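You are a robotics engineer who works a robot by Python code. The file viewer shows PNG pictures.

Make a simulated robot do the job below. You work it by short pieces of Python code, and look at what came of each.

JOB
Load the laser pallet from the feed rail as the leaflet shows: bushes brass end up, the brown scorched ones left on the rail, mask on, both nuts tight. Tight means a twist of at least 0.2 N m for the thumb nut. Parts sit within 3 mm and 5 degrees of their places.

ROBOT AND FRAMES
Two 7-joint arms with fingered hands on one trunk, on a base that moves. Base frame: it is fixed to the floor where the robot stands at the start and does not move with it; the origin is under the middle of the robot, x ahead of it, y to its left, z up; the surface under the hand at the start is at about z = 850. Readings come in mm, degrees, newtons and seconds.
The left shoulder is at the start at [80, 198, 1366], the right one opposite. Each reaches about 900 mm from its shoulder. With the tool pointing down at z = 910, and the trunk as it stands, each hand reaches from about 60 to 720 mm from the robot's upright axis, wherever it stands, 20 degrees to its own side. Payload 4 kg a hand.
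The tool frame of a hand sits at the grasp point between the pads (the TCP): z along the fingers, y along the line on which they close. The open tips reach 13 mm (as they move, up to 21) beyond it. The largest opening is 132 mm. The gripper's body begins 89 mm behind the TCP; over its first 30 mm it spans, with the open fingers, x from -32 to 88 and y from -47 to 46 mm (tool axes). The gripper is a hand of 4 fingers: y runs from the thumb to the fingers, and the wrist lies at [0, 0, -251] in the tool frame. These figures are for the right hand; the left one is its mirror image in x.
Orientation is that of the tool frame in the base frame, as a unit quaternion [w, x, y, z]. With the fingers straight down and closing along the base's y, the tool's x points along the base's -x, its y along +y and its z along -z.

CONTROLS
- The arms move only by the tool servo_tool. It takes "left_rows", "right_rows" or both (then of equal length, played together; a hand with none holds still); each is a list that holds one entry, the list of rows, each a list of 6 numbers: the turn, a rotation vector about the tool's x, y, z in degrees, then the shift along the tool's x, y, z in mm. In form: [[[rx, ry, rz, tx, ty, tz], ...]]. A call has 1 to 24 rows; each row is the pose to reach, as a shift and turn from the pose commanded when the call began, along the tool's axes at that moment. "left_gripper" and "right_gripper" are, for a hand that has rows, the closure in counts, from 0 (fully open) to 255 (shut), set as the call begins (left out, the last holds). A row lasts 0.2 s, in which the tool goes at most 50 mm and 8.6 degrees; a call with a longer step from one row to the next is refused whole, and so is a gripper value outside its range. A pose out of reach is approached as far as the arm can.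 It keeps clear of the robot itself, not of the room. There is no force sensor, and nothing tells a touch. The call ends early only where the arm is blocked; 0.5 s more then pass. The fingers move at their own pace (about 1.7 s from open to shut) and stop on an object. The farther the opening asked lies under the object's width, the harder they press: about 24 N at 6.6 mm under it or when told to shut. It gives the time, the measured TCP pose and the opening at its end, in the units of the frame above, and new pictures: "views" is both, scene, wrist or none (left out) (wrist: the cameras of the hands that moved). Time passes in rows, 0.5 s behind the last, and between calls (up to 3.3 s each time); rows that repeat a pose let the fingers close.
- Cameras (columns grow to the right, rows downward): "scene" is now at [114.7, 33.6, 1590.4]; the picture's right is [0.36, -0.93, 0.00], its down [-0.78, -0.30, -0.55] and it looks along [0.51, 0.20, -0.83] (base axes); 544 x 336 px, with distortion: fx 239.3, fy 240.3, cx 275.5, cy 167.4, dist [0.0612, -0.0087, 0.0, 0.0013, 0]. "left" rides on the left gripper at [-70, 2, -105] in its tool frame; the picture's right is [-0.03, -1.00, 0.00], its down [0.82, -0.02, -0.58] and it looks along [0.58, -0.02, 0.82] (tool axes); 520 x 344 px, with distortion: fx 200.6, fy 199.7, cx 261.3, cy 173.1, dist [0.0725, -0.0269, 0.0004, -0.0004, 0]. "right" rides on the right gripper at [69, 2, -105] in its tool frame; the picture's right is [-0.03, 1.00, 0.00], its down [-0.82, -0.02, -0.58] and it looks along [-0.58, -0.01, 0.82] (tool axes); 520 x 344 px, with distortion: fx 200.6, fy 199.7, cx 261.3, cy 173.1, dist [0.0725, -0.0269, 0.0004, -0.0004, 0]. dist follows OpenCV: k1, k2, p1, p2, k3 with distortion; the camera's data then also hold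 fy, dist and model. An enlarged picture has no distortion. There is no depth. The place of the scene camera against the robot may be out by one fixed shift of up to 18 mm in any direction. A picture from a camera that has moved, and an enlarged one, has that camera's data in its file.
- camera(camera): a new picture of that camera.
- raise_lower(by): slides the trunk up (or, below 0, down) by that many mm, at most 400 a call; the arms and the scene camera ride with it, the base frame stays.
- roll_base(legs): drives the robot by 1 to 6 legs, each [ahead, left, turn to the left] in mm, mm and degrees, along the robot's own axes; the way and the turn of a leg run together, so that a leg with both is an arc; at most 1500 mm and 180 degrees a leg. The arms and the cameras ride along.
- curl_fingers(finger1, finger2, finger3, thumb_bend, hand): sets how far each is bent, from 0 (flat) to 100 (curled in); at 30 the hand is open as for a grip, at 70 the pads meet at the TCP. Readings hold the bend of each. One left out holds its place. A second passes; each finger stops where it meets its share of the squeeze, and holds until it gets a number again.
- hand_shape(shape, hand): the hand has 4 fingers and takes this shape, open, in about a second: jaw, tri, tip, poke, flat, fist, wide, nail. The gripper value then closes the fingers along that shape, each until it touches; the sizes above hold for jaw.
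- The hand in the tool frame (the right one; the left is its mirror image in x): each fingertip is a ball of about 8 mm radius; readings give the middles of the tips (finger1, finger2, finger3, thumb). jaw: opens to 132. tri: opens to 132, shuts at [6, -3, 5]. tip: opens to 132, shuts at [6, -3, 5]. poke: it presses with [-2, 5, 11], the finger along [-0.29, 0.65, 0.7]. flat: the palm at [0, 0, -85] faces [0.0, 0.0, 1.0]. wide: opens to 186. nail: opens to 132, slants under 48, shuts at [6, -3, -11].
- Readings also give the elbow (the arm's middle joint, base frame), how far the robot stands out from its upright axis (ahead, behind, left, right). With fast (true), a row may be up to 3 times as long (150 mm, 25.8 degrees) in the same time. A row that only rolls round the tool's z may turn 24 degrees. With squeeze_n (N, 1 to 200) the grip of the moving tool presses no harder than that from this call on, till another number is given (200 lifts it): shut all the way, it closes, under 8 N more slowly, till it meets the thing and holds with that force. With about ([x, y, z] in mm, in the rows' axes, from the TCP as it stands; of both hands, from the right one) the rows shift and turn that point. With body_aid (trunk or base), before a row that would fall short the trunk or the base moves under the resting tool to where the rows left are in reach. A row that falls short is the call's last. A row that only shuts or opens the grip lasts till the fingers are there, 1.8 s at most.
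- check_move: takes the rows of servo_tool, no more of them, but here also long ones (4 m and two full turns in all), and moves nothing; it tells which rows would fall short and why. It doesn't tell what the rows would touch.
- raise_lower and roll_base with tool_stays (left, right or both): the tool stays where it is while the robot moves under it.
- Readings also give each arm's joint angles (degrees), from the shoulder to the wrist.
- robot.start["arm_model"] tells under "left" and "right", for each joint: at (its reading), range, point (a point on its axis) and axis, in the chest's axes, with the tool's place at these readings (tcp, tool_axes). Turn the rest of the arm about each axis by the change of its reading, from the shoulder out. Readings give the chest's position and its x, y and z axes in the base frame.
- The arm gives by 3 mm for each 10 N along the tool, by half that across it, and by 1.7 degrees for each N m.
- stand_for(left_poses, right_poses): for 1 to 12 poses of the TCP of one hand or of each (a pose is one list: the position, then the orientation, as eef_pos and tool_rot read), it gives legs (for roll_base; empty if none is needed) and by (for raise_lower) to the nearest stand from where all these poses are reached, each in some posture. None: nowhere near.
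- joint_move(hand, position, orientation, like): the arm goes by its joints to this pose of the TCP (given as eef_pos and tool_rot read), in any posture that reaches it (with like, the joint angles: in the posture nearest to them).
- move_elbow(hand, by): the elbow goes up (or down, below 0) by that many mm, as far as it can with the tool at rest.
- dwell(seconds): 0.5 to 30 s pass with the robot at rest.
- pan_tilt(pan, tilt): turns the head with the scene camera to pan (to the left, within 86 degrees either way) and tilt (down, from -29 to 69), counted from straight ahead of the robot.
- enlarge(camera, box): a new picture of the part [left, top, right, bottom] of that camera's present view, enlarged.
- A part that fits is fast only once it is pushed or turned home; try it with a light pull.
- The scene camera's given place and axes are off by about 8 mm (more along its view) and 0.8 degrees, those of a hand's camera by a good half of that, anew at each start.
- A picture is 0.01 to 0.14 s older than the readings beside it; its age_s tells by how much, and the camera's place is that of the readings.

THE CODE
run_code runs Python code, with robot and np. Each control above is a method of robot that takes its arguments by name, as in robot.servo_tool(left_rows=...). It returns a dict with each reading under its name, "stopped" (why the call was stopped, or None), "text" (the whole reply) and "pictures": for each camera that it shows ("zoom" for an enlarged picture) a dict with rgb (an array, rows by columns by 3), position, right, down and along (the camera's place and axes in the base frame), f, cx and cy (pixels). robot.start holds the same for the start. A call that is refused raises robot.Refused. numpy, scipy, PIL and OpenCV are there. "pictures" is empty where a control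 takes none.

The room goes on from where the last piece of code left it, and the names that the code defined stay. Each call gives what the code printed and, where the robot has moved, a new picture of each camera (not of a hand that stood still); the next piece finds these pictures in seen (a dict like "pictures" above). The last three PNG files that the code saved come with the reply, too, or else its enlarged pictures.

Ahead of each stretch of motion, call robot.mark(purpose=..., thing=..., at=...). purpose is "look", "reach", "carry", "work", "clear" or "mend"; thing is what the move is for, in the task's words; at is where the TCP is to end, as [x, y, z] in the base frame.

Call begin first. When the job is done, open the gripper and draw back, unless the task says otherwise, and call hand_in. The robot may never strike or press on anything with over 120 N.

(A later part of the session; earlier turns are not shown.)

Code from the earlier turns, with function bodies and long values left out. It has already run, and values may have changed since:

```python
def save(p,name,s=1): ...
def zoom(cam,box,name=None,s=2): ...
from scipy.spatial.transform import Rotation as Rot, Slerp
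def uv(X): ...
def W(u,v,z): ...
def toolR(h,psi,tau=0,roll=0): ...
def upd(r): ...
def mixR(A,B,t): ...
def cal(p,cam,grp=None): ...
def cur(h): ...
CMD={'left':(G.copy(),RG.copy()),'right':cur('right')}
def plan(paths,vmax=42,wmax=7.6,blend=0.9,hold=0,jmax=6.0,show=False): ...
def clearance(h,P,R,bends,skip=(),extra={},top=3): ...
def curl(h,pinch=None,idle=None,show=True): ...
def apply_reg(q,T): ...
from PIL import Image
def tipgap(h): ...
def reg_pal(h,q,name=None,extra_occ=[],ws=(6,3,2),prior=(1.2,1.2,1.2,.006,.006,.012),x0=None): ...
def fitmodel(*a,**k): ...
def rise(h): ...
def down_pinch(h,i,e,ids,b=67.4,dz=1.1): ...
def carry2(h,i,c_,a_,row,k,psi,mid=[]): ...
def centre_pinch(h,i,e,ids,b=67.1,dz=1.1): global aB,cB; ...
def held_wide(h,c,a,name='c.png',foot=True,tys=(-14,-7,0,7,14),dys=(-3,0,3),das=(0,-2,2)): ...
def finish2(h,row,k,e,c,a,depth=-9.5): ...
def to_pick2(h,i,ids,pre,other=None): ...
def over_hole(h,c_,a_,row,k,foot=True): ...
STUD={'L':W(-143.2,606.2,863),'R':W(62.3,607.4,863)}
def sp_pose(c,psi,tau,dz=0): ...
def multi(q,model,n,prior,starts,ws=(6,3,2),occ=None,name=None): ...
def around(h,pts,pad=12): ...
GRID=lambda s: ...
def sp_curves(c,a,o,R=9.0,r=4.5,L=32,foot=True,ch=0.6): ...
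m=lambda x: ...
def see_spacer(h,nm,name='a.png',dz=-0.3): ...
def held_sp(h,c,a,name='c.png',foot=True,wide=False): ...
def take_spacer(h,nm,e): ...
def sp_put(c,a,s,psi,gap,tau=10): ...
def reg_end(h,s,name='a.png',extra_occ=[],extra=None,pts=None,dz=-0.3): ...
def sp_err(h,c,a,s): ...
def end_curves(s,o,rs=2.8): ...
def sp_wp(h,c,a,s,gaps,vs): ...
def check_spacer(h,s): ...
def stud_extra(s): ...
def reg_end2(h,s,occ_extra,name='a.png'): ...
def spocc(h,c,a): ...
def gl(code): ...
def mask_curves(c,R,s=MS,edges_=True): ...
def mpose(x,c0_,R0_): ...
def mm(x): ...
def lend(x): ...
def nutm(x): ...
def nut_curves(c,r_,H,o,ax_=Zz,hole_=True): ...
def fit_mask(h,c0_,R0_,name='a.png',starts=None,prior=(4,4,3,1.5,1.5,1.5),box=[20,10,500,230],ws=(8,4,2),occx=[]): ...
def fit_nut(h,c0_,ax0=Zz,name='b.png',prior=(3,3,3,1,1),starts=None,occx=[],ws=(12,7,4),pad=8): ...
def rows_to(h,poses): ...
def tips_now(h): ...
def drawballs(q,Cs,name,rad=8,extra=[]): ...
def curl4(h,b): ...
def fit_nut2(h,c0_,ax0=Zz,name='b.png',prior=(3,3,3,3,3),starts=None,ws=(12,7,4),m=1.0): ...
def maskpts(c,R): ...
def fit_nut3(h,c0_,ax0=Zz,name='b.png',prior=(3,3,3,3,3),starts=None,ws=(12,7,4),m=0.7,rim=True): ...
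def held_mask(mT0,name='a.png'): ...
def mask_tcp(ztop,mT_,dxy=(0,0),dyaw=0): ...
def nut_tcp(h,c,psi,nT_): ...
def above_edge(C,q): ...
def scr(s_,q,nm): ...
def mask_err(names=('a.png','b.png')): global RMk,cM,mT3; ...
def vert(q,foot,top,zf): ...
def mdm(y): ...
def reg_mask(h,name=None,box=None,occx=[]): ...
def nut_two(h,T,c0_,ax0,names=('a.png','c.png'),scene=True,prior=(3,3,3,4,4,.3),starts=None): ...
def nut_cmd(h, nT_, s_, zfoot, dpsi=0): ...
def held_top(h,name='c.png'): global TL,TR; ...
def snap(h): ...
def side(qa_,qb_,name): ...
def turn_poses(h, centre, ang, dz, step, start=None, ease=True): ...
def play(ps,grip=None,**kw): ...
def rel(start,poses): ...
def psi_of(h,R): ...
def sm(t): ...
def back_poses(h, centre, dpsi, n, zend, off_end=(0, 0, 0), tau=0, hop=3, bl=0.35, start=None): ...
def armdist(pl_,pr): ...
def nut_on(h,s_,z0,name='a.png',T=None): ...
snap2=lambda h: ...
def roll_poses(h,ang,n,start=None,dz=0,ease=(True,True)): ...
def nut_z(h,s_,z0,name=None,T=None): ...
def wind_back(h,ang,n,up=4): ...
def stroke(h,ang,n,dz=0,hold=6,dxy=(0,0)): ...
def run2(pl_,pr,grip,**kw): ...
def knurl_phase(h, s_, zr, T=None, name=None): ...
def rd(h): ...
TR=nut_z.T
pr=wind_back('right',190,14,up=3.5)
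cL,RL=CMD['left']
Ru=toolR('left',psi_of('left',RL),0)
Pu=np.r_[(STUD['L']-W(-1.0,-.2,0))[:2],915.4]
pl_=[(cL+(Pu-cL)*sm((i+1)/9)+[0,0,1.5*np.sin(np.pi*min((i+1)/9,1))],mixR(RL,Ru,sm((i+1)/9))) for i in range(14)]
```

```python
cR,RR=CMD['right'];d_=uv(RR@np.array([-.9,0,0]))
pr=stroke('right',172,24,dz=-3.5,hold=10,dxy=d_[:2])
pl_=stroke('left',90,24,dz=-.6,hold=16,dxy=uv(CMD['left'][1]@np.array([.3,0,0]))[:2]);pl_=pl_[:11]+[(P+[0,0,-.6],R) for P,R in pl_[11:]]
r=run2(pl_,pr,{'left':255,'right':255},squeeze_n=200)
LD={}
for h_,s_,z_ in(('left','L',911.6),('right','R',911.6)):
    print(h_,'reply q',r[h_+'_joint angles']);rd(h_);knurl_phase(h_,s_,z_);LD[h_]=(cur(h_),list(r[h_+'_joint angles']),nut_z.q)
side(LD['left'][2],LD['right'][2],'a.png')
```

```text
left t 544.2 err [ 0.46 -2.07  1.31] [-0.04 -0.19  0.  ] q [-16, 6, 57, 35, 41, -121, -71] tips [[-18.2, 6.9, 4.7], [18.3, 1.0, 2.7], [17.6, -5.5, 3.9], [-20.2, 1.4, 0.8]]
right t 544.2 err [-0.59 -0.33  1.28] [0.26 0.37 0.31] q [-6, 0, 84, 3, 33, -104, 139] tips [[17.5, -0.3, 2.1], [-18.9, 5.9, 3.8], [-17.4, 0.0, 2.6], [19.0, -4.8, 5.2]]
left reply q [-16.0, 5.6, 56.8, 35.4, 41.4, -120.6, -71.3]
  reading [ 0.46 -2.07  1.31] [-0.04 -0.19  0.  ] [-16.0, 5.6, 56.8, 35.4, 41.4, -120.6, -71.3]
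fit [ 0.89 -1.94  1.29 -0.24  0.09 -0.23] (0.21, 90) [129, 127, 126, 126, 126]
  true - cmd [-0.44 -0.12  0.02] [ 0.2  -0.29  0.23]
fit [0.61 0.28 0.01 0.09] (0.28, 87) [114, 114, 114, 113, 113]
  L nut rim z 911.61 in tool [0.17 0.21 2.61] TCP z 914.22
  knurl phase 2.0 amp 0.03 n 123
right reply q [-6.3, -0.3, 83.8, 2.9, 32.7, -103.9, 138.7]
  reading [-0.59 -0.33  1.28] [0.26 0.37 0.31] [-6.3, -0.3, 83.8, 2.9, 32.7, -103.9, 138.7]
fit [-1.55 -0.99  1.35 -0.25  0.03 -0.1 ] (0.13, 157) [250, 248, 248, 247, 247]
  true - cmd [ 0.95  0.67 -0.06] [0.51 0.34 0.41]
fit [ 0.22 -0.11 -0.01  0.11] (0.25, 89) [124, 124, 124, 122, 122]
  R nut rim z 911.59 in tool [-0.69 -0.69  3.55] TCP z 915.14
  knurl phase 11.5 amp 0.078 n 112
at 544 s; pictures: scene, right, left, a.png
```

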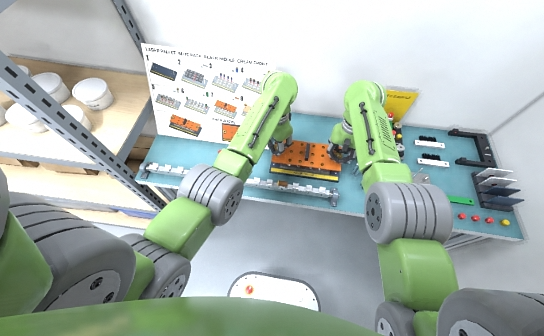

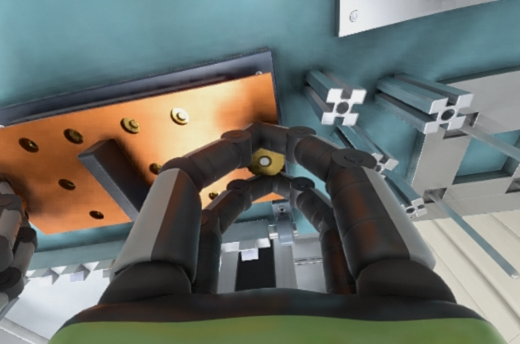

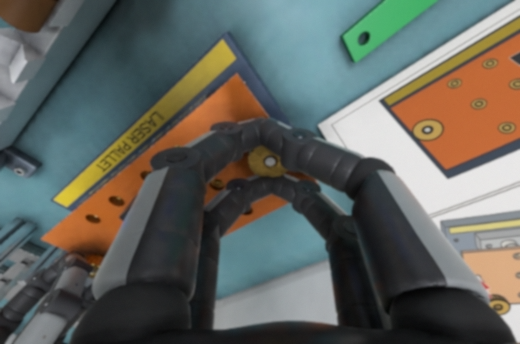

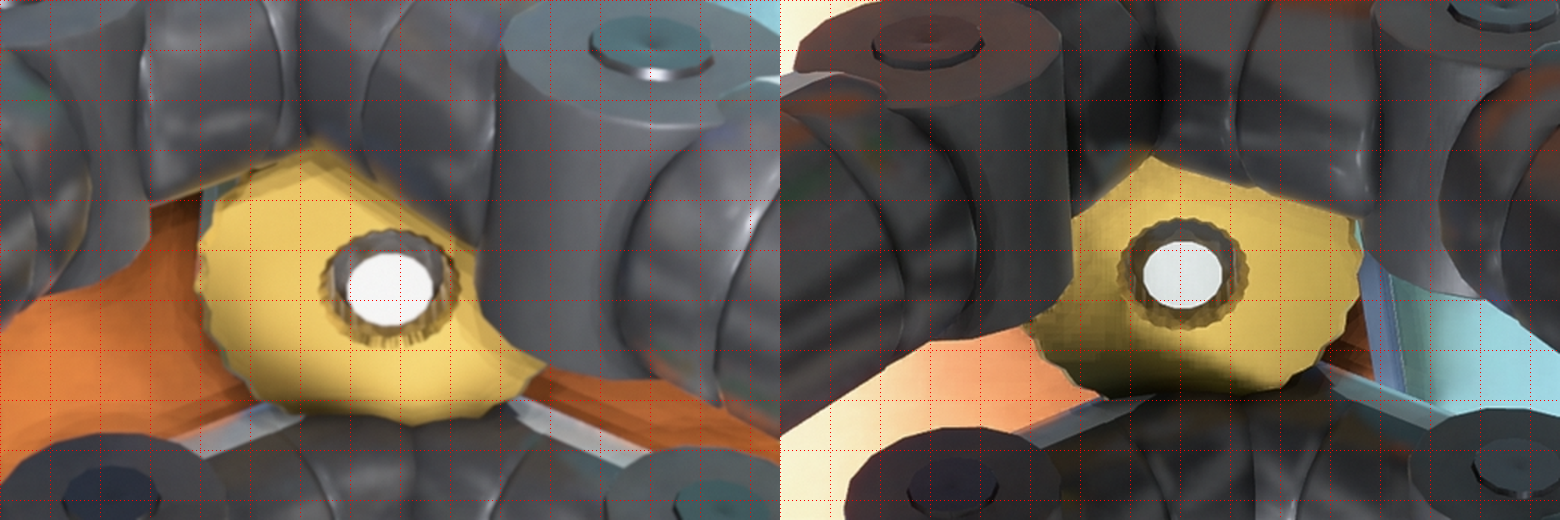

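```python
r=upd(robot.servo_tool(left_rows=[[[0]*6]],right_rows=[[[0]*6]],left_gripper=228,right_gripper=222));print(r['stopped'],r['time_s'],r['left_fingertips'],r['right_fingertips'])
UL={}
for h_,s_,z_ in(('left','L',911.6),('right','R',911.6)):
    rd(h_);knurl_phase(h_,s_,z_);UL[h_]=(cur(h_),list(r[h_+'_joint angles']),nut_z.q)
    with np.printoptions(precision=2): print(h_,'loaded - free',uv(LD[h_][0][0]-UL[h_][0][0]),uv(np.degrees(Rot.from_matrix(LD[h_][0][1]@UL[h_][0][1].T).as_rotvec())),np.array(LD[h_][1])-UL[h_][1])
side(UL['left'][2],UL['right'][2],'a.png')
```

```text
None 545.5 [[-17.9, 18.5, 4.8], [18.0, 18.3, 5.3], [17.9, -18.6, 4.6], [-17.9, -18.1, 4.6]] [[18.8, 18.4, 4.1], [-18.2, 16.5, 4.2], [-18.8, -18.5, 5.8], [18.2, -17.3, 5.1]]
  reading [-0.63 -0.86  0.57] [ 0.01 -0.08 -0.06] [-16.0, 5.5, 56.9, 35.5, 41.4, -120.7, -71.3]
fit [ 1.64 -1.32  0.79 -0.03  0.35 -0.22] (0.18, 84) [128, 125, 125, 121, 120]
  true - cmd [-2.27  0.45 -0.23] [ 0.04 -0.43  0.16]
fit [-0.36  0.29  0.11  0.11] (0.32, 88) [107, 107, 107, 107, 107]
  L nut rim z 911.71 in tool [0.26 1.23 2.27] TCP z 913.97
  knurl phase 9.8 amp 0.089 n 207
left loaded - free [ 1.83 -0.58  0.25] [0.16 0.15 0.07] [ 0.   0.1 -0.1 -0.1  0.   0.1  0. ]
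  reading [-1.09  2.42 -0.26] [ 0.29  0.32 -0.06] [-6.3, -0.2, 83.6, 2.9, 32.7, -103.7, 139.1]
fit [-1.14  0.33  0.88 -0.17 -0.04 -0.07] (0.16, 160) [242, 240, 239, 239, 239]
  true - cmd [ 0.05  2.1  -1.14] [0.46 0.36 0.01]
fit [ 0.28 -0.01  0.16  0.11] (0.28, 90) [118, 117, 117, 117, 117]
  R nut rim z 911.76 in tool [-1.83  0.49  2.29] TCP z 914.06
  knurl phase 10.7 amp 0.104 n 207
right loaded - free [ 0.91 -1.43  1.08] [ 0.05 -0.03  0.4 ] [ 0.  -0.1  0.2  0.   0.  -0.2 -0.4]
at 545 s; pictures: scene, right, left, a.png
```

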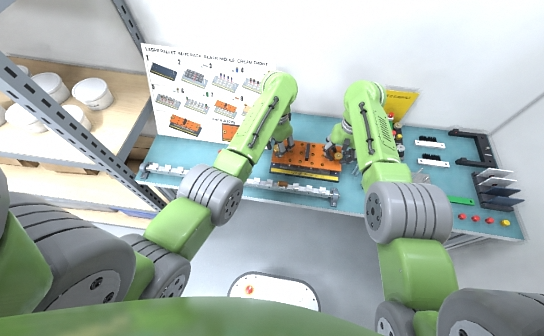

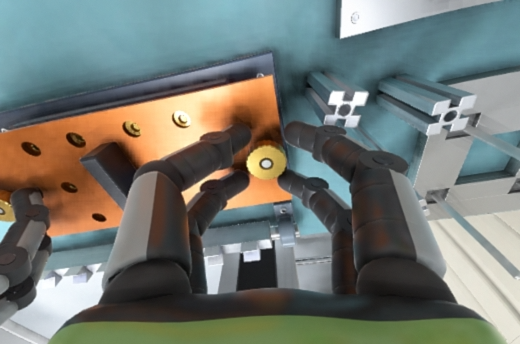

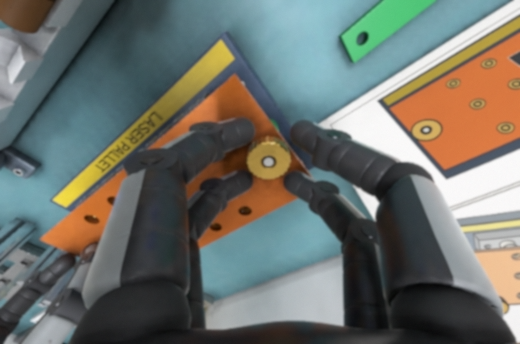

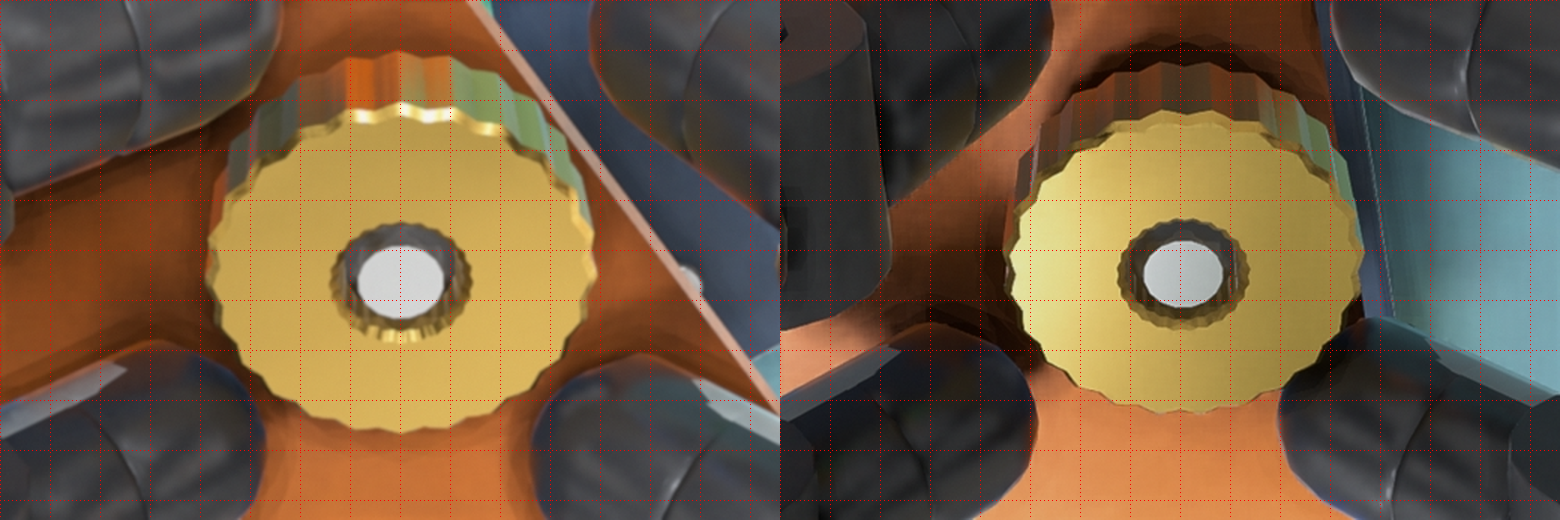

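```python
FREE={h_:uv(np.degrees(Rot.from_matrix(UL[h_][0][1]@CMD[h_][1].T).as_rotvec()))[2] for h_ in UL};Q7={h_:UL[h_][1][6] for h_ in UL};print(FREE,Q7)
def short_twist(h,ang,hold,d=(0,0,0)):
    c,R=CMD[h];st=(c+R@np.array(d,float),R);return [st]*hold+roll_poses(h,ang,3,start=st,ease=(False,False))
r=run2(short_twist('left',14,12,(0.1,.7,0)),short_twist('right',14,12,(-1.2,.3,0)),{'left':255,'right':255})
def gauge(r,tot):
    for h_,s_ in(('left','L'),('right','R')):
        rd(h_);knurl_phase(h_,s_,911.6);y_=np.degrees(Rot.from_matrix(cur(h_)[1]@CMD[h_][1].T).as_rotvec())[2]
        print('==>',h_,'lag by camera',round(y_-FREE[h_],2),'j7 moved',round(abs(r[h_+'_joint angles'][6]-Q7[h_]),1),'of',tot);LD[h_]=(cur(h_),list(r[h_+'_joint angles']),nut_z.q)
    side(LD['left'][2],LD['right'][2],'a.png')
gauge(r,14)
```

```text
{'left': np.float64(0.1596564762253456), 'right': np.float64(0.01344340344408735)} {'left': -71.3, 'right': 139.1}
left t 548.9 err [-1.71 -0.41 -0.97] [0.06 0.02 0.1 ] q [-16, 6, 55, 37, 42, -121, -85] tips [[-18.5, 6.9, 4.0], [18.3, 3.2, 3.3], [18.2, -6.1, 4.0], [-19.2, -3.0, 3.1]]
right t 548.9 err [ 0.41  0.55 -0.09] [-0.17  0.23 -0.17] q [-6, 0, 84, 1, 33, -104, 153] tips [[17.9, 4.5, 3.7], [-17.8, 5.2, 4.1], [-17.9, -3.7, 4.2], [18.9, -2.5, 2.6]]
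  reading [-1.71 -0.41 -0.97] [0.06 0.02 0.1 ] [-16.1, 5.6, 55.4, 37.4, 41.7, -121.4, -84.6]
fit [ 0.01 -0.45 -0.42 -0.17  0.12 -0.31] (0.15, 59) [91, 89, 88, 84, 84]
  true - cmd [-1.73  0.04 -0.55] [ 0.23 -0.11  0.41]
fit [-0.07  0.19  0.03  0.11] (0.27, 88) [117, 117, 116, 114, 114]
  L nut rim z 911.63 in tool [0.29 0.08 2.03] TCP z 913.65
  knurl phase 8.4 amp 0.052 n 125
==> left lag by camera 0.25 j7 moved 13.3 of 14
  reading [ 0.41  0.55 -0.09] [-0.17  0.23 -0.17] [-6.3, 0.3, 84.2, 1.3, 32.6, -103.6, 153.1]
fit [-0.63 -0.98  0.89 -0.11 -0.04 -0.1 ] (0.15, 150) [234, 232, 232, 232, 232]
  true - cmd [ 1.04  1.53 -0.98] [-0.06  0.26 -0.07]
fit [ 0.03 -0.01  0.01  0.1 ] (0.23, 90) [123, 123, 123, 123, 123]
  R nut rim z 911.61 in tool [-0.53 -1.03  2.62] TCP z 914.22
  knurl phase 11.5 amp 0.065 n 117
==> right lag by camera -0.08 j7 moved 14.0 of 14
at 549 s; pictures: scene, right, left, a.png
```

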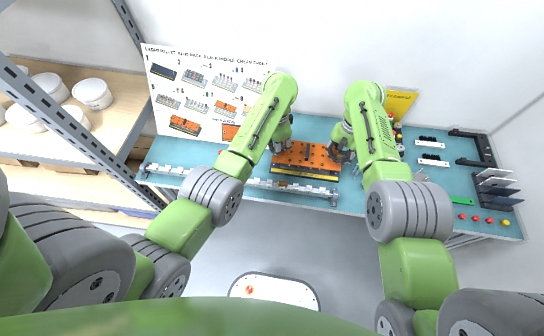

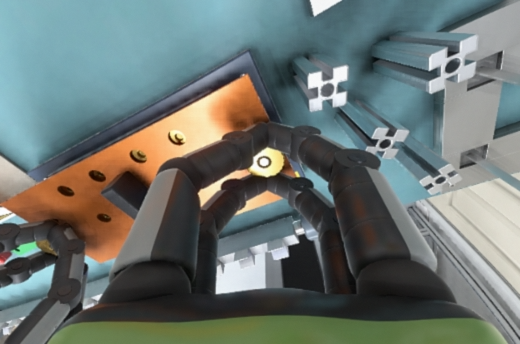

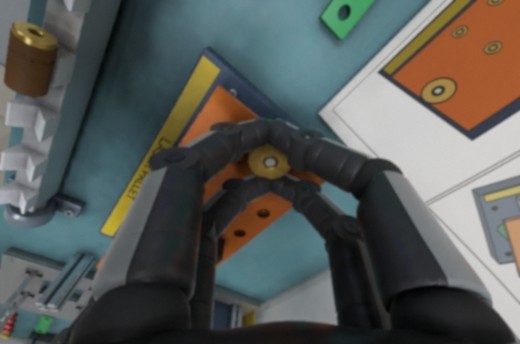

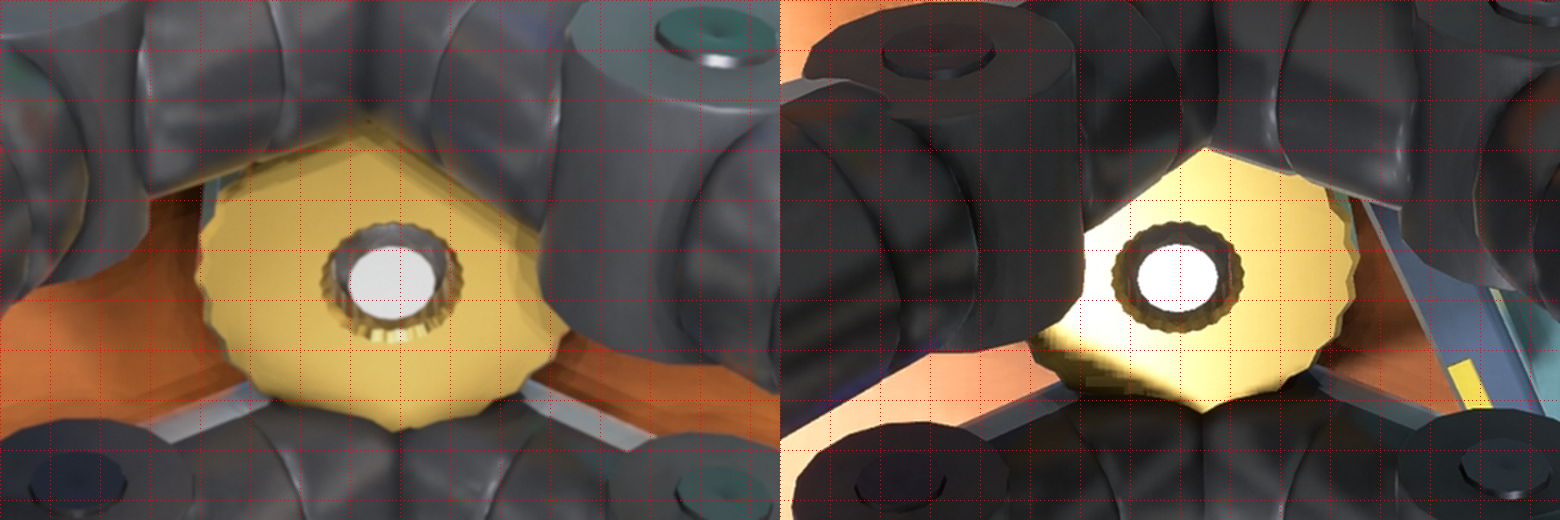

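```python
PREV={h_:LD[h_][2] for h_ in LD}
r=run2(short_twist('left',6,0),short_twist('right',6,0),None)
gauge(r,20)
f_=lambda q:np.array(Image.fromarray(q['rgb']).resize((q['rgb'].shape[1]*2,q['rgb'].shape[0]*2),Image.LANCZOS))[100:620,220:820]
Image.fromarray(np.vstack([np.hstack([f_(PREV[h_]),f_(LD[h_][2])]) for h_ in('left','right')])).save('a.png')
```

```text
left t 550.1 err [ 0.02 -0.52  0.94] [-0.14 -0.42  0.26] q [-16, 6, 55, 38, 42, -122, -90] tips [[-18.5, 6.9, 4.0], [17.6, 4.1, 4.0], [18.2, -6.1, 4.0], [-19.2, -3.0, 3.1]]
right t 550.1 err [-0.02  1.28 -0.15] [ 0.04 -0.01 -0.25] q [-6, 0, 84, 1, 32, -103, 159] tips [[17.9, 4.5, 3.7], [-16.8, 2.4, 2.4], [-18.5, -2.9, 3.1], [18.9, -2.5, 2.6]]
  reading [ 0.02 -0.52  0.94] [-0.14 -0.42  0.26] [-16.0, 5.8, 54.9, 38.0, 42.5, -122.0, -90.3]
fit [ 1.75 -0.23  1.17 -0.06  0.12 -0.27] (0.11, 57) [90, 75, 73, 73, 72]
  true - cmd [-1.73 -0.3  -0.23] [-0.07 -0.54  0.53]
fit [-0.07  0.2   0.01  0.12] (0.28, 89) [116, 116, 116, 116, 116]
  L nut rim z 911.61 in tool [ 0.47 -0.25  2.36] TCP z 913.97
  knurl phase 11.1 amp 0.035 n 118
==> left lag by camera 0.37 j7 moved 19.0 of 20
  reading [-0.02  1.28 -0.15] [ 0.04 -0.01 -0.25] [-6.5, 0.0, 84.4, 1.3, 32.3, -103.3, 159.2]
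fit [-0.05 -0.65  0.79 -0.07 -0.06 -0.12] (0.12, 123) [210, 210, 208, 208, 207]
  true - cmd [ 0.04  1.94 -0.94] [ 0.11  0.05 -0.12]
fit [-0.01  0.03  0.02  0.09] (0.28, 90) [117, 117, 117, 117, 117]
  R nut rim z 911.62 in tool [-0.48  0.04  2.64] TCP z 914.26
  knurl phase 10.1 amp 0.061 n 117
==> right lag by camera -0.14 j7 moved 20.1 of 20
at 550 s; pictures: scene, right, left, a.png
```

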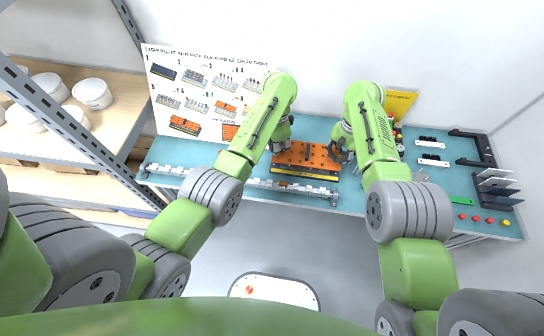

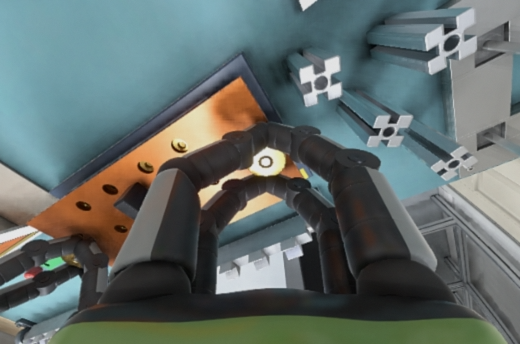

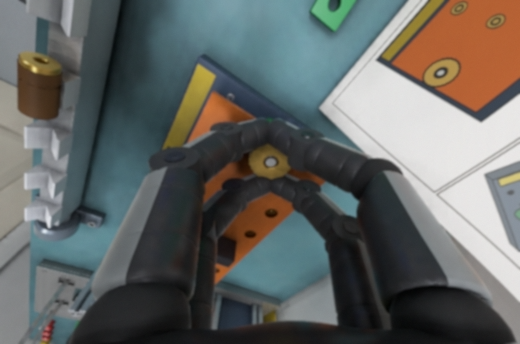

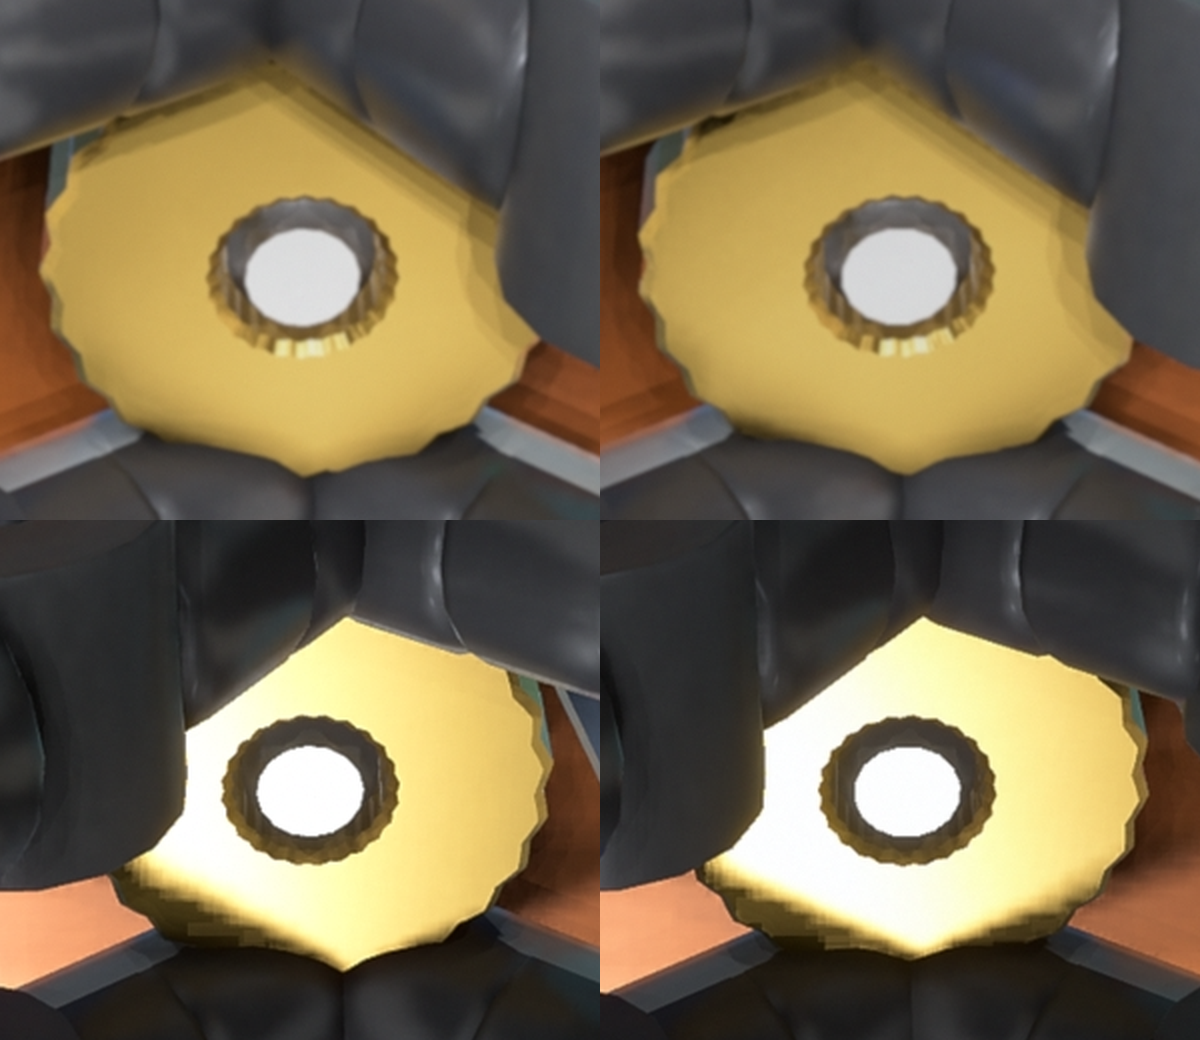

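```python
cL,RL=CMD['left']
wl=[(cL+[0,0,.5],RL,.3),(cL+[0,0,22],RL,11),(cL+W(-10,-5,70),RL,30),(W(-255,565,1030),toolR('left',psi_of('left',RL)+25,0))]
pl_=plan({'left':wl},show=True)['left'];pr=wind_back('right',120,len(pl_),up=3)
print(len(pl_),[clearance('left',P,R,[63]*4,('stL','spL','mask','strips','pallet'),{},1)[0][:2] for P,R in pl_[::2]],armdist(pl_,pr).min())
print(min(clearance('right',P+W(.5,1.6,-.8),R,[64.5]*4,('stR','spR','mask','strips','pallet'),{},1)[0] for P,R in pr))
robot.mark(purpose='work',thing='right thumb nut (right hand); the left hand draws clear',at=[float(x) for x in pr[-1][0]])
r=run2(pl_,pr,{'left':222,'right':222})
rd('right');phR=knurl_phase('right','R',911.6)
```

```text
left rows 11 ik err 0.2 qend [  -3  -14   89   36   58 -145  -63] min [ -16  -14   55   36   42 -145  -90] max [  -3    6   89   38   58 -122  -63]
11 [(31.1, 'leaflet'), (33.2, 'leaflet'), (46.3, 'leaflet'), (75.4, 'leaflet'), (106.5, 'leaflet'), (126.8, 'leaflet')] 203
(4.7, 'P1', 'distal')
left t 553.0 err [-0.84 -0.91 -0.6 ] [ 0.28 -0.33  0.14] q [-3, -14, 90, 36, 57, -144, -64] tips [[-18.1, 19.7, 5.5], [18.2, 20.4, 5.8], [18.8, -20.6, 5.2], [-17.7, -20.0, 5.2]]
right t 553.0 err [-1.94 -0.04  1.27] [-0.07  0.19 -0.14] q [-6, -2, 77, 17, 37, -112, 43] tips [[18.1, 17.5, 5.2], [-17.1, 17.5, 5.0], [-18.1, -17.0, 5.9], [19.0, -16.4, 5.6]]
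  reading [-1.94 -0.04  1.27] [-0.07  0.19 -0.14] [-6.4, -1.9, 76.8, 17.0, 36.7, -112.0, 43.3]
fit [-0.78 -0.46 -0.14  0.09  0.16 -0.14] (0.18, 110) [165, 161, 161, 161, 161]
  true - cmd [-1.15  0.42  1.41] [-0.17  0.03 -0.  ]
fit [0.37 0.39 0.14 0.15] (0.24, 88) [117, 117, 117, 117, 117]
  R nut rim z 911.74 in tool [-1.37  1.47  7.87] TCP z 919.61
  knurl phase 11.1 amp 0.085 n 207
at 553 s; pictures: scene, right, left, 2005_zoom.png, 2007_zoom.png
```

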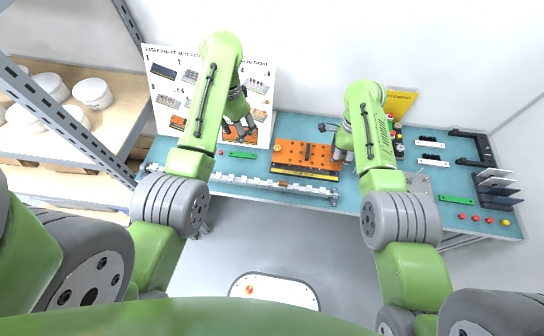

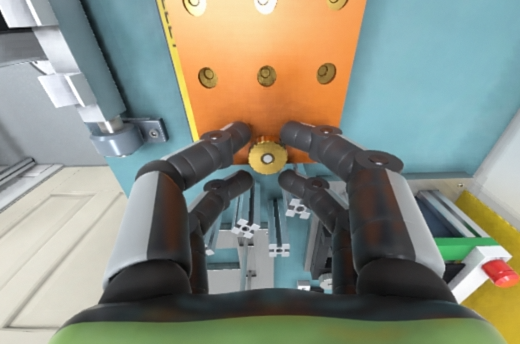

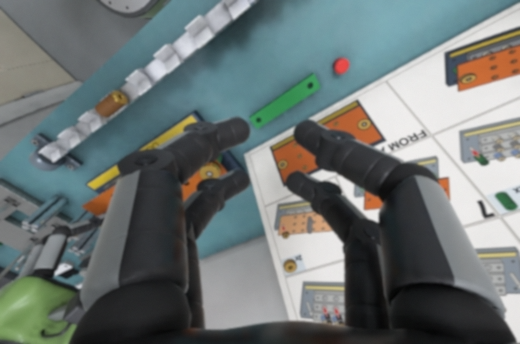

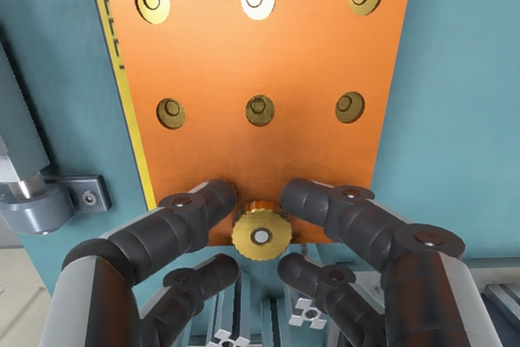

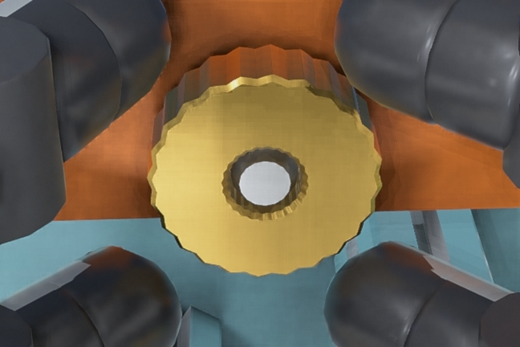

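```python
cR,RR=CMD['right'];d_=uv(RR@np.array([-.8,.9,0]))
pr=stroke('right',52.5,19,dz=-3.6,hold=13,dxy=d_[:2]);pr=pr[:6]+[(P+[0,0,-min(1.0,.35*(i+1))],R) for i,(P,R) in enumerate(pr[6:])]
r=run2(None,pr,{'right':255})
rd('right');phR=knurl_phase('right','R',911.6);save(nut_z.q,'a.png',2)
```

```text
right t 557.4 err [-0.59  0.92  0.81] [ 0.22 -0.02 -0.18] q [-6, -1, 81, 9, 34, -107, 93] tips [[18.1, 3.2, 3.1], [-18.5, 6.0, 4.0], [-17.8, 0.2, 1.5], [19.5, -2.7, 4.4]]
  reading [-0.59  0.92  0.81] [ 0.22 -0.02 -0.18] [-6.4, -1.1, 80.8, 8.6, 33.7, -106.6, 93.1]
fit [ 0.01 -0.24  0.51 -0.22 -0.12 -0.17] (0.23, 138) [196, 195, 194, 194, 194]
  true - cmd [-0.59  1.15  0.3 ] [ 0.44  0.09 -0.01]
fit [ 0.34  0.02 -0.56 -0.47] (0.21, 78) [117, 116, 114, 114, 114]
  R nut rim z 911.04 in tool [-0.44 -0.37  2.85] TCP z 913.9
  knurl phase 11.6 amp 0.039 n 118
at 557 s; pictures: scene, right, a.png
```

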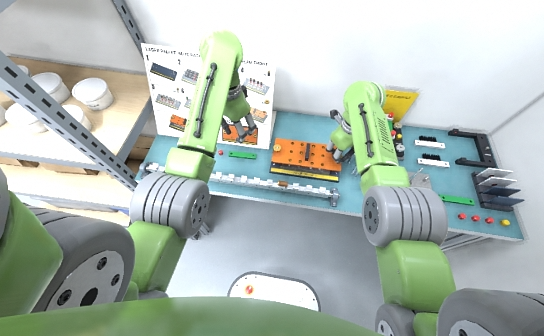

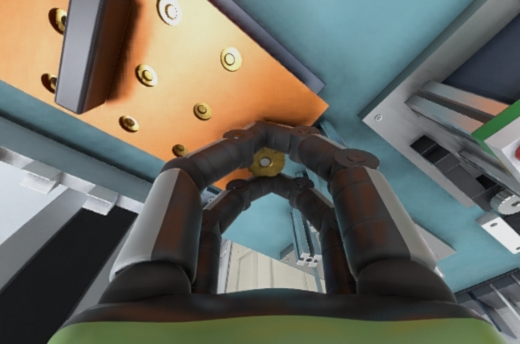

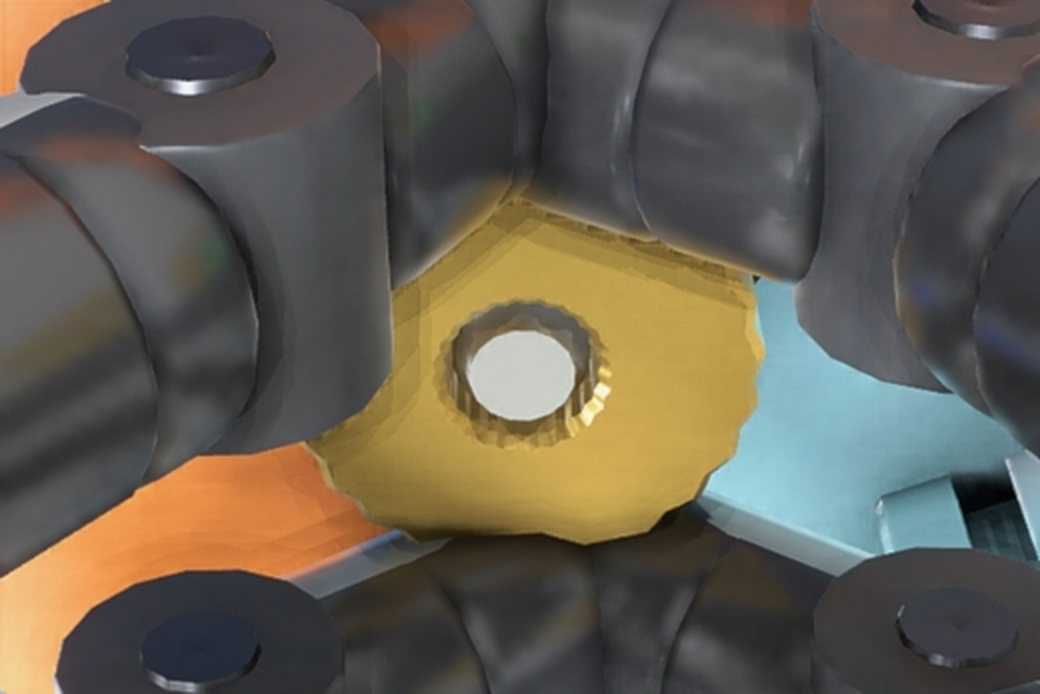

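```python
import inspect
robot.mark(purpose='work',thing='right thumb nut: tighten',at=[float(x) for x in CMD['right'][0]])
r=run2(None,stroke('right',37.5,5,hold=0),None)
rd('right')
print(r['text'][:900])
knurl_phase('right','R',911.6)
```

```text
right t 558.7 err [-0.08  0.65  3.27] [ 0.18 -0.14  0.16] q [-6, 0, 84, 2, 32, -104, 129] tips [[17.6, 1.8, 3.1], [-18.5, 6.0, 4.0], [-17.8, 0.2, 1.5], [19.5, -2.7, 4.4]]
  reading [-0.08  0.65  3.27] [ 0.18 -0.14  0.16] [-6.4, -0.1, 83.7, 2.4, 32.3, -103.5, 128.8]
time_s: 558.7
left_eef_pos: [484.2, 388.5, 1030.4]
left_tool_rot: [0.001, 0.986, -0.167, 0.004]
left_finger_gap: 24.7
left_shape: wide
left_bend: [63.0, 62.0, 63.0, 62.0]
left_fingertips: [[-18.1, 19.7, 5.5], [18.2, 20.4, 5.8], [18.8, -20.6, 5.2], [-17.7, -20.0, 5.2]]
left_joint angles: [-2.9, -14.0, 89.4, 35.8, 57.1, -143.7, -63.8]
left_elbow: [187.7, 328.8, 1205.4]
right_eef_pos: [602.4, 88.8, 915.3]
right_tool_rot: [0.001, 0.992, 0.124, 0.002]
right_finger_gap: 0.0
right_shape: tip
right_bend: [73.0, 71.0, 74.0, 70.0]
right_fingertips: [[17.6, 1.8, 3.1], [-18.5, 6.0, 4.0], [-17.8, 0.2, 1.5], [19.5, -2.7, 4.4]]
right_joint angles: [-6.4, -0.1, 83.7, 2.4, 32.3, -103.5, 128.8]
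right_elbow: [318.0, -18.0, 1225.0]
right joints allow a turn about the tool's z of: [40.0, -320.0]
trunk travel left (down, up): [-785.0, 55.0]
robot x, y, heading: [32.4, 88.8, 14.4]
stands out: [647.0, 275.0, 27
fit [-0.01 -0.46  2.84 -0.32 -0.16 -0.12] (0.18, 157) [243, 235, 233, 232, 231]
  true - cmd [-0.08  1.13  0.43] [0.51 0.02 0.28]
fit [ 0.3  -0.01 -0.51 -0.47] (0.26, 76) [107, 104, 100, 100, 99]
  R nut rim z 911.09 in tool [-0.58 -0.59  2.94] TCP z 914.03
  knurl phase 11.5 amp 0.125 n 114
at 559 s; pictures: scene, right, 2027_zoom.png, 2029_zoom.png
```

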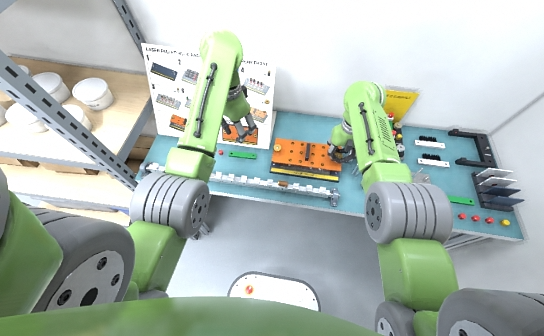

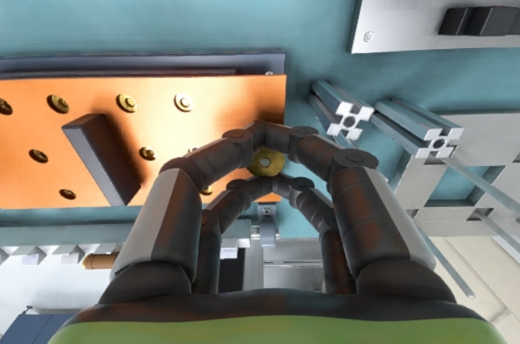

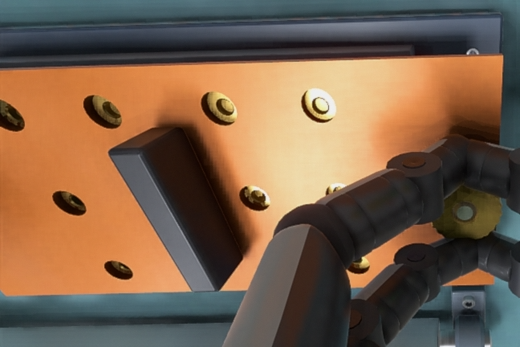

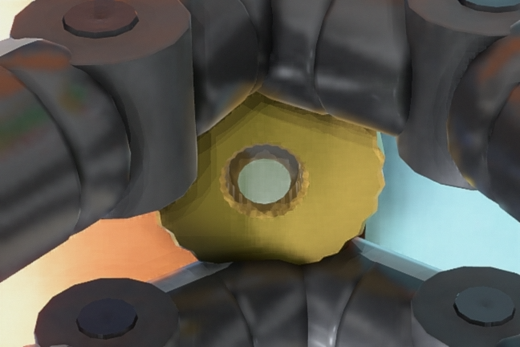

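```python
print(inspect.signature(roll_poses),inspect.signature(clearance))
c,R=CMD['right']
ps=[(c.copy(),R@Rot.from_rotvec([0,0,np.radians(a)]).as_matrix()) for a in (11.5,35.)]
r=run2(None,ps,None)
rd('right')
knurl_phase('right','R',911.6)
print(psi_of('right',CMD['right'][1]))
```

```text
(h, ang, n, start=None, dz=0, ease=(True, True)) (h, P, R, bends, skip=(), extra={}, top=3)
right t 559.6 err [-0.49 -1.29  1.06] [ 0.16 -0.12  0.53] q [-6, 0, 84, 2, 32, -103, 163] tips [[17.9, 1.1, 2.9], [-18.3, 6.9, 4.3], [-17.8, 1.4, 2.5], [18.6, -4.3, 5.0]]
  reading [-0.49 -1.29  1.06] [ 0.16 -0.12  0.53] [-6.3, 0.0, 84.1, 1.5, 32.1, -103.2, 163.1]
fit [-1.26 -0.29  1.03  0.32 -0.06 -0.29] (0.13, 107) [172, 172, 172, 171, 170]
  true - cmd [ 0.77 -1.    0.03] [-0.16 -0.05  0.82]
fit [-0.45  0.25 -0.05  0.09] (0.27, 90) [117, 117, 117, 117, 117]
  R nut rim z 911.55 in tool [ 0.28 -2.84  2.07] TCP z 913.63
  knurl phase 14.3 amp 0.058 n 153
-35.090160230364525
at 560 s; pictures: scene, right, 2038_zoom.png, 2040_zoom.png
```

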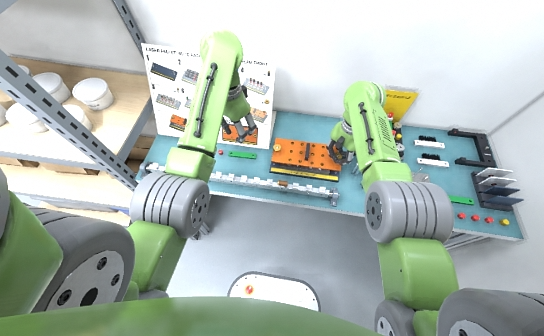

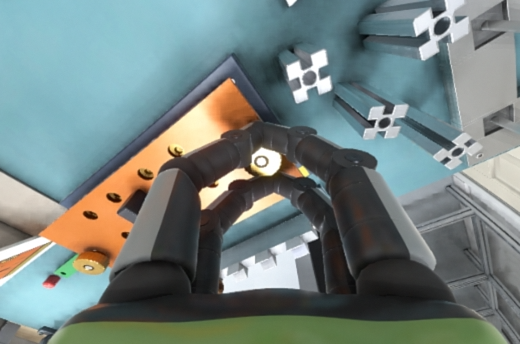

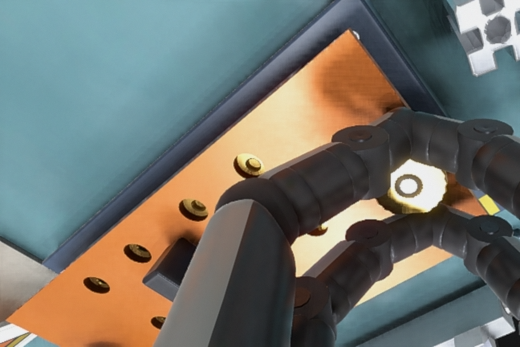

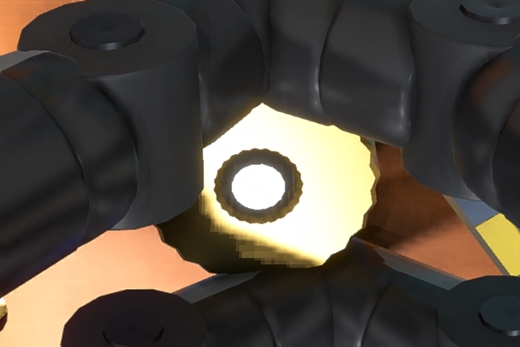

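```python
P,R=CMD['right']
for b in (66,64,63,62):
    for dz in (0,4,10):
        print(b,dz,clearance('right',P+[0,0,dz],R,[b]*4))
y0=[]
for i in range(3):
    T=reg_mask('right',None,occx=[(np.r_[STUD['R'][:2],911.6],np.r_[STUD['R'][:2],903.6],15)])
pre=robot.camera(camera='right')['pictures']['right']
```

```text
66 0 [(2.2, 'mask', 'distal'), (10.3, 'stR', 'distal'), (10.5, 'P1', 'distal')]
66 4 [(6.2, 'mask', 'distal'), (10.3, 'stR', 'distal'), (10.6, 'P1', 'distal')]
66 10 [(11.4, 'stR', 'distal'), (11.7, 'P1', 'distal'), (12.1, 'mask', 'distal')]
64 0 [(2.1, 'mask', 'distal'), (10.5, 'P1', 'distal'), (12.5, 'stR', 'distal')]
64 4 [(6.1, 'mask', 'distal'), (10.5, 'P1', 'distal'), (12.5, 'stR', 'distal')]
64 10 [(11.3, 'P1', 'distal'), (12.1, 'mask', 'distal'), (13.5, 'stR', 'distal')]
63 0 [(2.2, 'mask', 'distal'), (10.5, 'P1', 'distal'), (13.5, 'spR', 'distal')]
63 4 [(6.2, 'mask', 'distal'), (10.5, 'P1', 'distal'), (13.7, 'stR', 'distal')]
63 10 [(11.3, 'P1', 'distal'), (12.1, 'mask', 'distal'), (14.7, 'stR', 'distal')]
62 0 [(2.1, 'mask', 'distal'), (10.7, 'P1', 'distal'), (13.6, 'P2', 'DIP')]
62 4 [(6.1, 'mask', 'distal'), (10.7, 'P1', 'distal'), (15.1, 'stR', 'distal')]
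62 10 [(11.5, 'P1', 'distal'), (12.1, 'mask', 'distal'), (15.9, 'stR', 'distal')]
fit [-1.22 -0.3   1.06  0.38 -0.08 -0.29] (0.13, 107) [175, 175, 175, 171, 171]
  true - cmd [ 0.73 -0.99 -0.01] [-0.22 -0.03  0.82]
fit [-1.27 -0.29  1.02  0.33 -0.07 -0.29] (0.13, 107) [175, 172, 172, 171, 170]
  true - cmd [ 0.78 -0.99  0.03] [-0.16 -0.05  0.82]
fit [-1.27 -0.29  1.02  0.32 -0.07 -0.29] (0.13, 107) [175, 175, 175, 174, 170]
  true - cmd [ 0.78 -0.99  0.03] [-0.16 -0.05  0.82]
at 560 s; pictures: 2044_zoom.png, 2047_zoom.png, 2050_zoom.png
```

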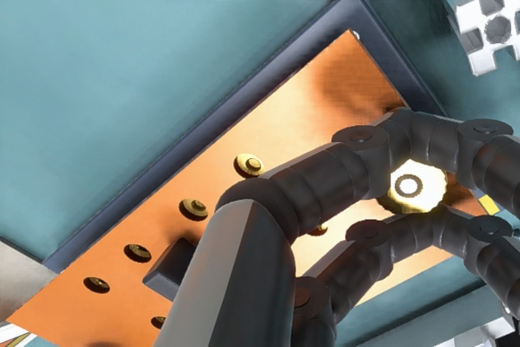

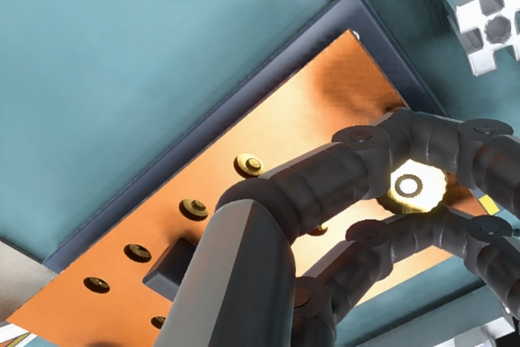

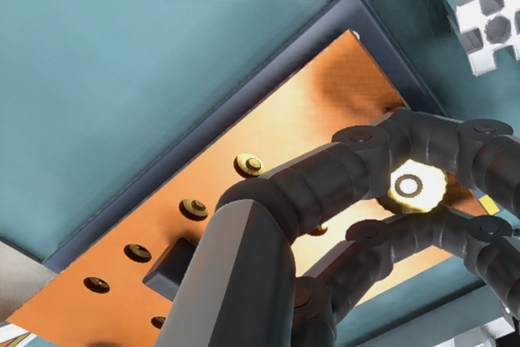

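```python
c,R=CMD['right']
robot.mark(purpose='clear',thing='right thumb nut: let go',at=[float(x) for x in c+[0,0,3]])
r=run2(None,[(c+[0,0,1.],R),(c+[0,0,3.],R)],{'right':222})
rd('right')
knurl_phase('right','R',911.6)
```

```text
right t 560.6 err [-0.51  2.14  0.21] [ 0.02 -0.1  -0.09] q [-6, 1, 84, 1, 32, -104, 164] tips [[18.7, 16.4, 5.5], [-18.5, 16.2, 6.0], [-18.4, -24.2, 6.6], [17.8, -18.8, 4.9]]
  reading [-0.51  2.14  0.21] [ 0.02 -0.1  -0.09] [-6.4, 0.6, 84.0, 1.2, 32.3, -103.6, 164.1]
fit [-0.25 -0.36  1.12 -0.19  0.11 -0.1 ] (0.13, 113) [189, 187, 186, 185, 184]
  true - cmd [-0.25  2.5  -0.9 ] [ 0.21 -0.2   0.01]
fit [ 0.2  -0.12  0.08  0.11] (0.29, 90) [117, 117, 117, 117, 115]
  R nut rim z 911.68 in tool [-1.98  0.75  4.01] TCP z 915.7
  knurl phase 0.0 amp 0.103 n 207
at 561 s; pictures: scene, right, 2059_zoom.png, 2061_zoom.png
```

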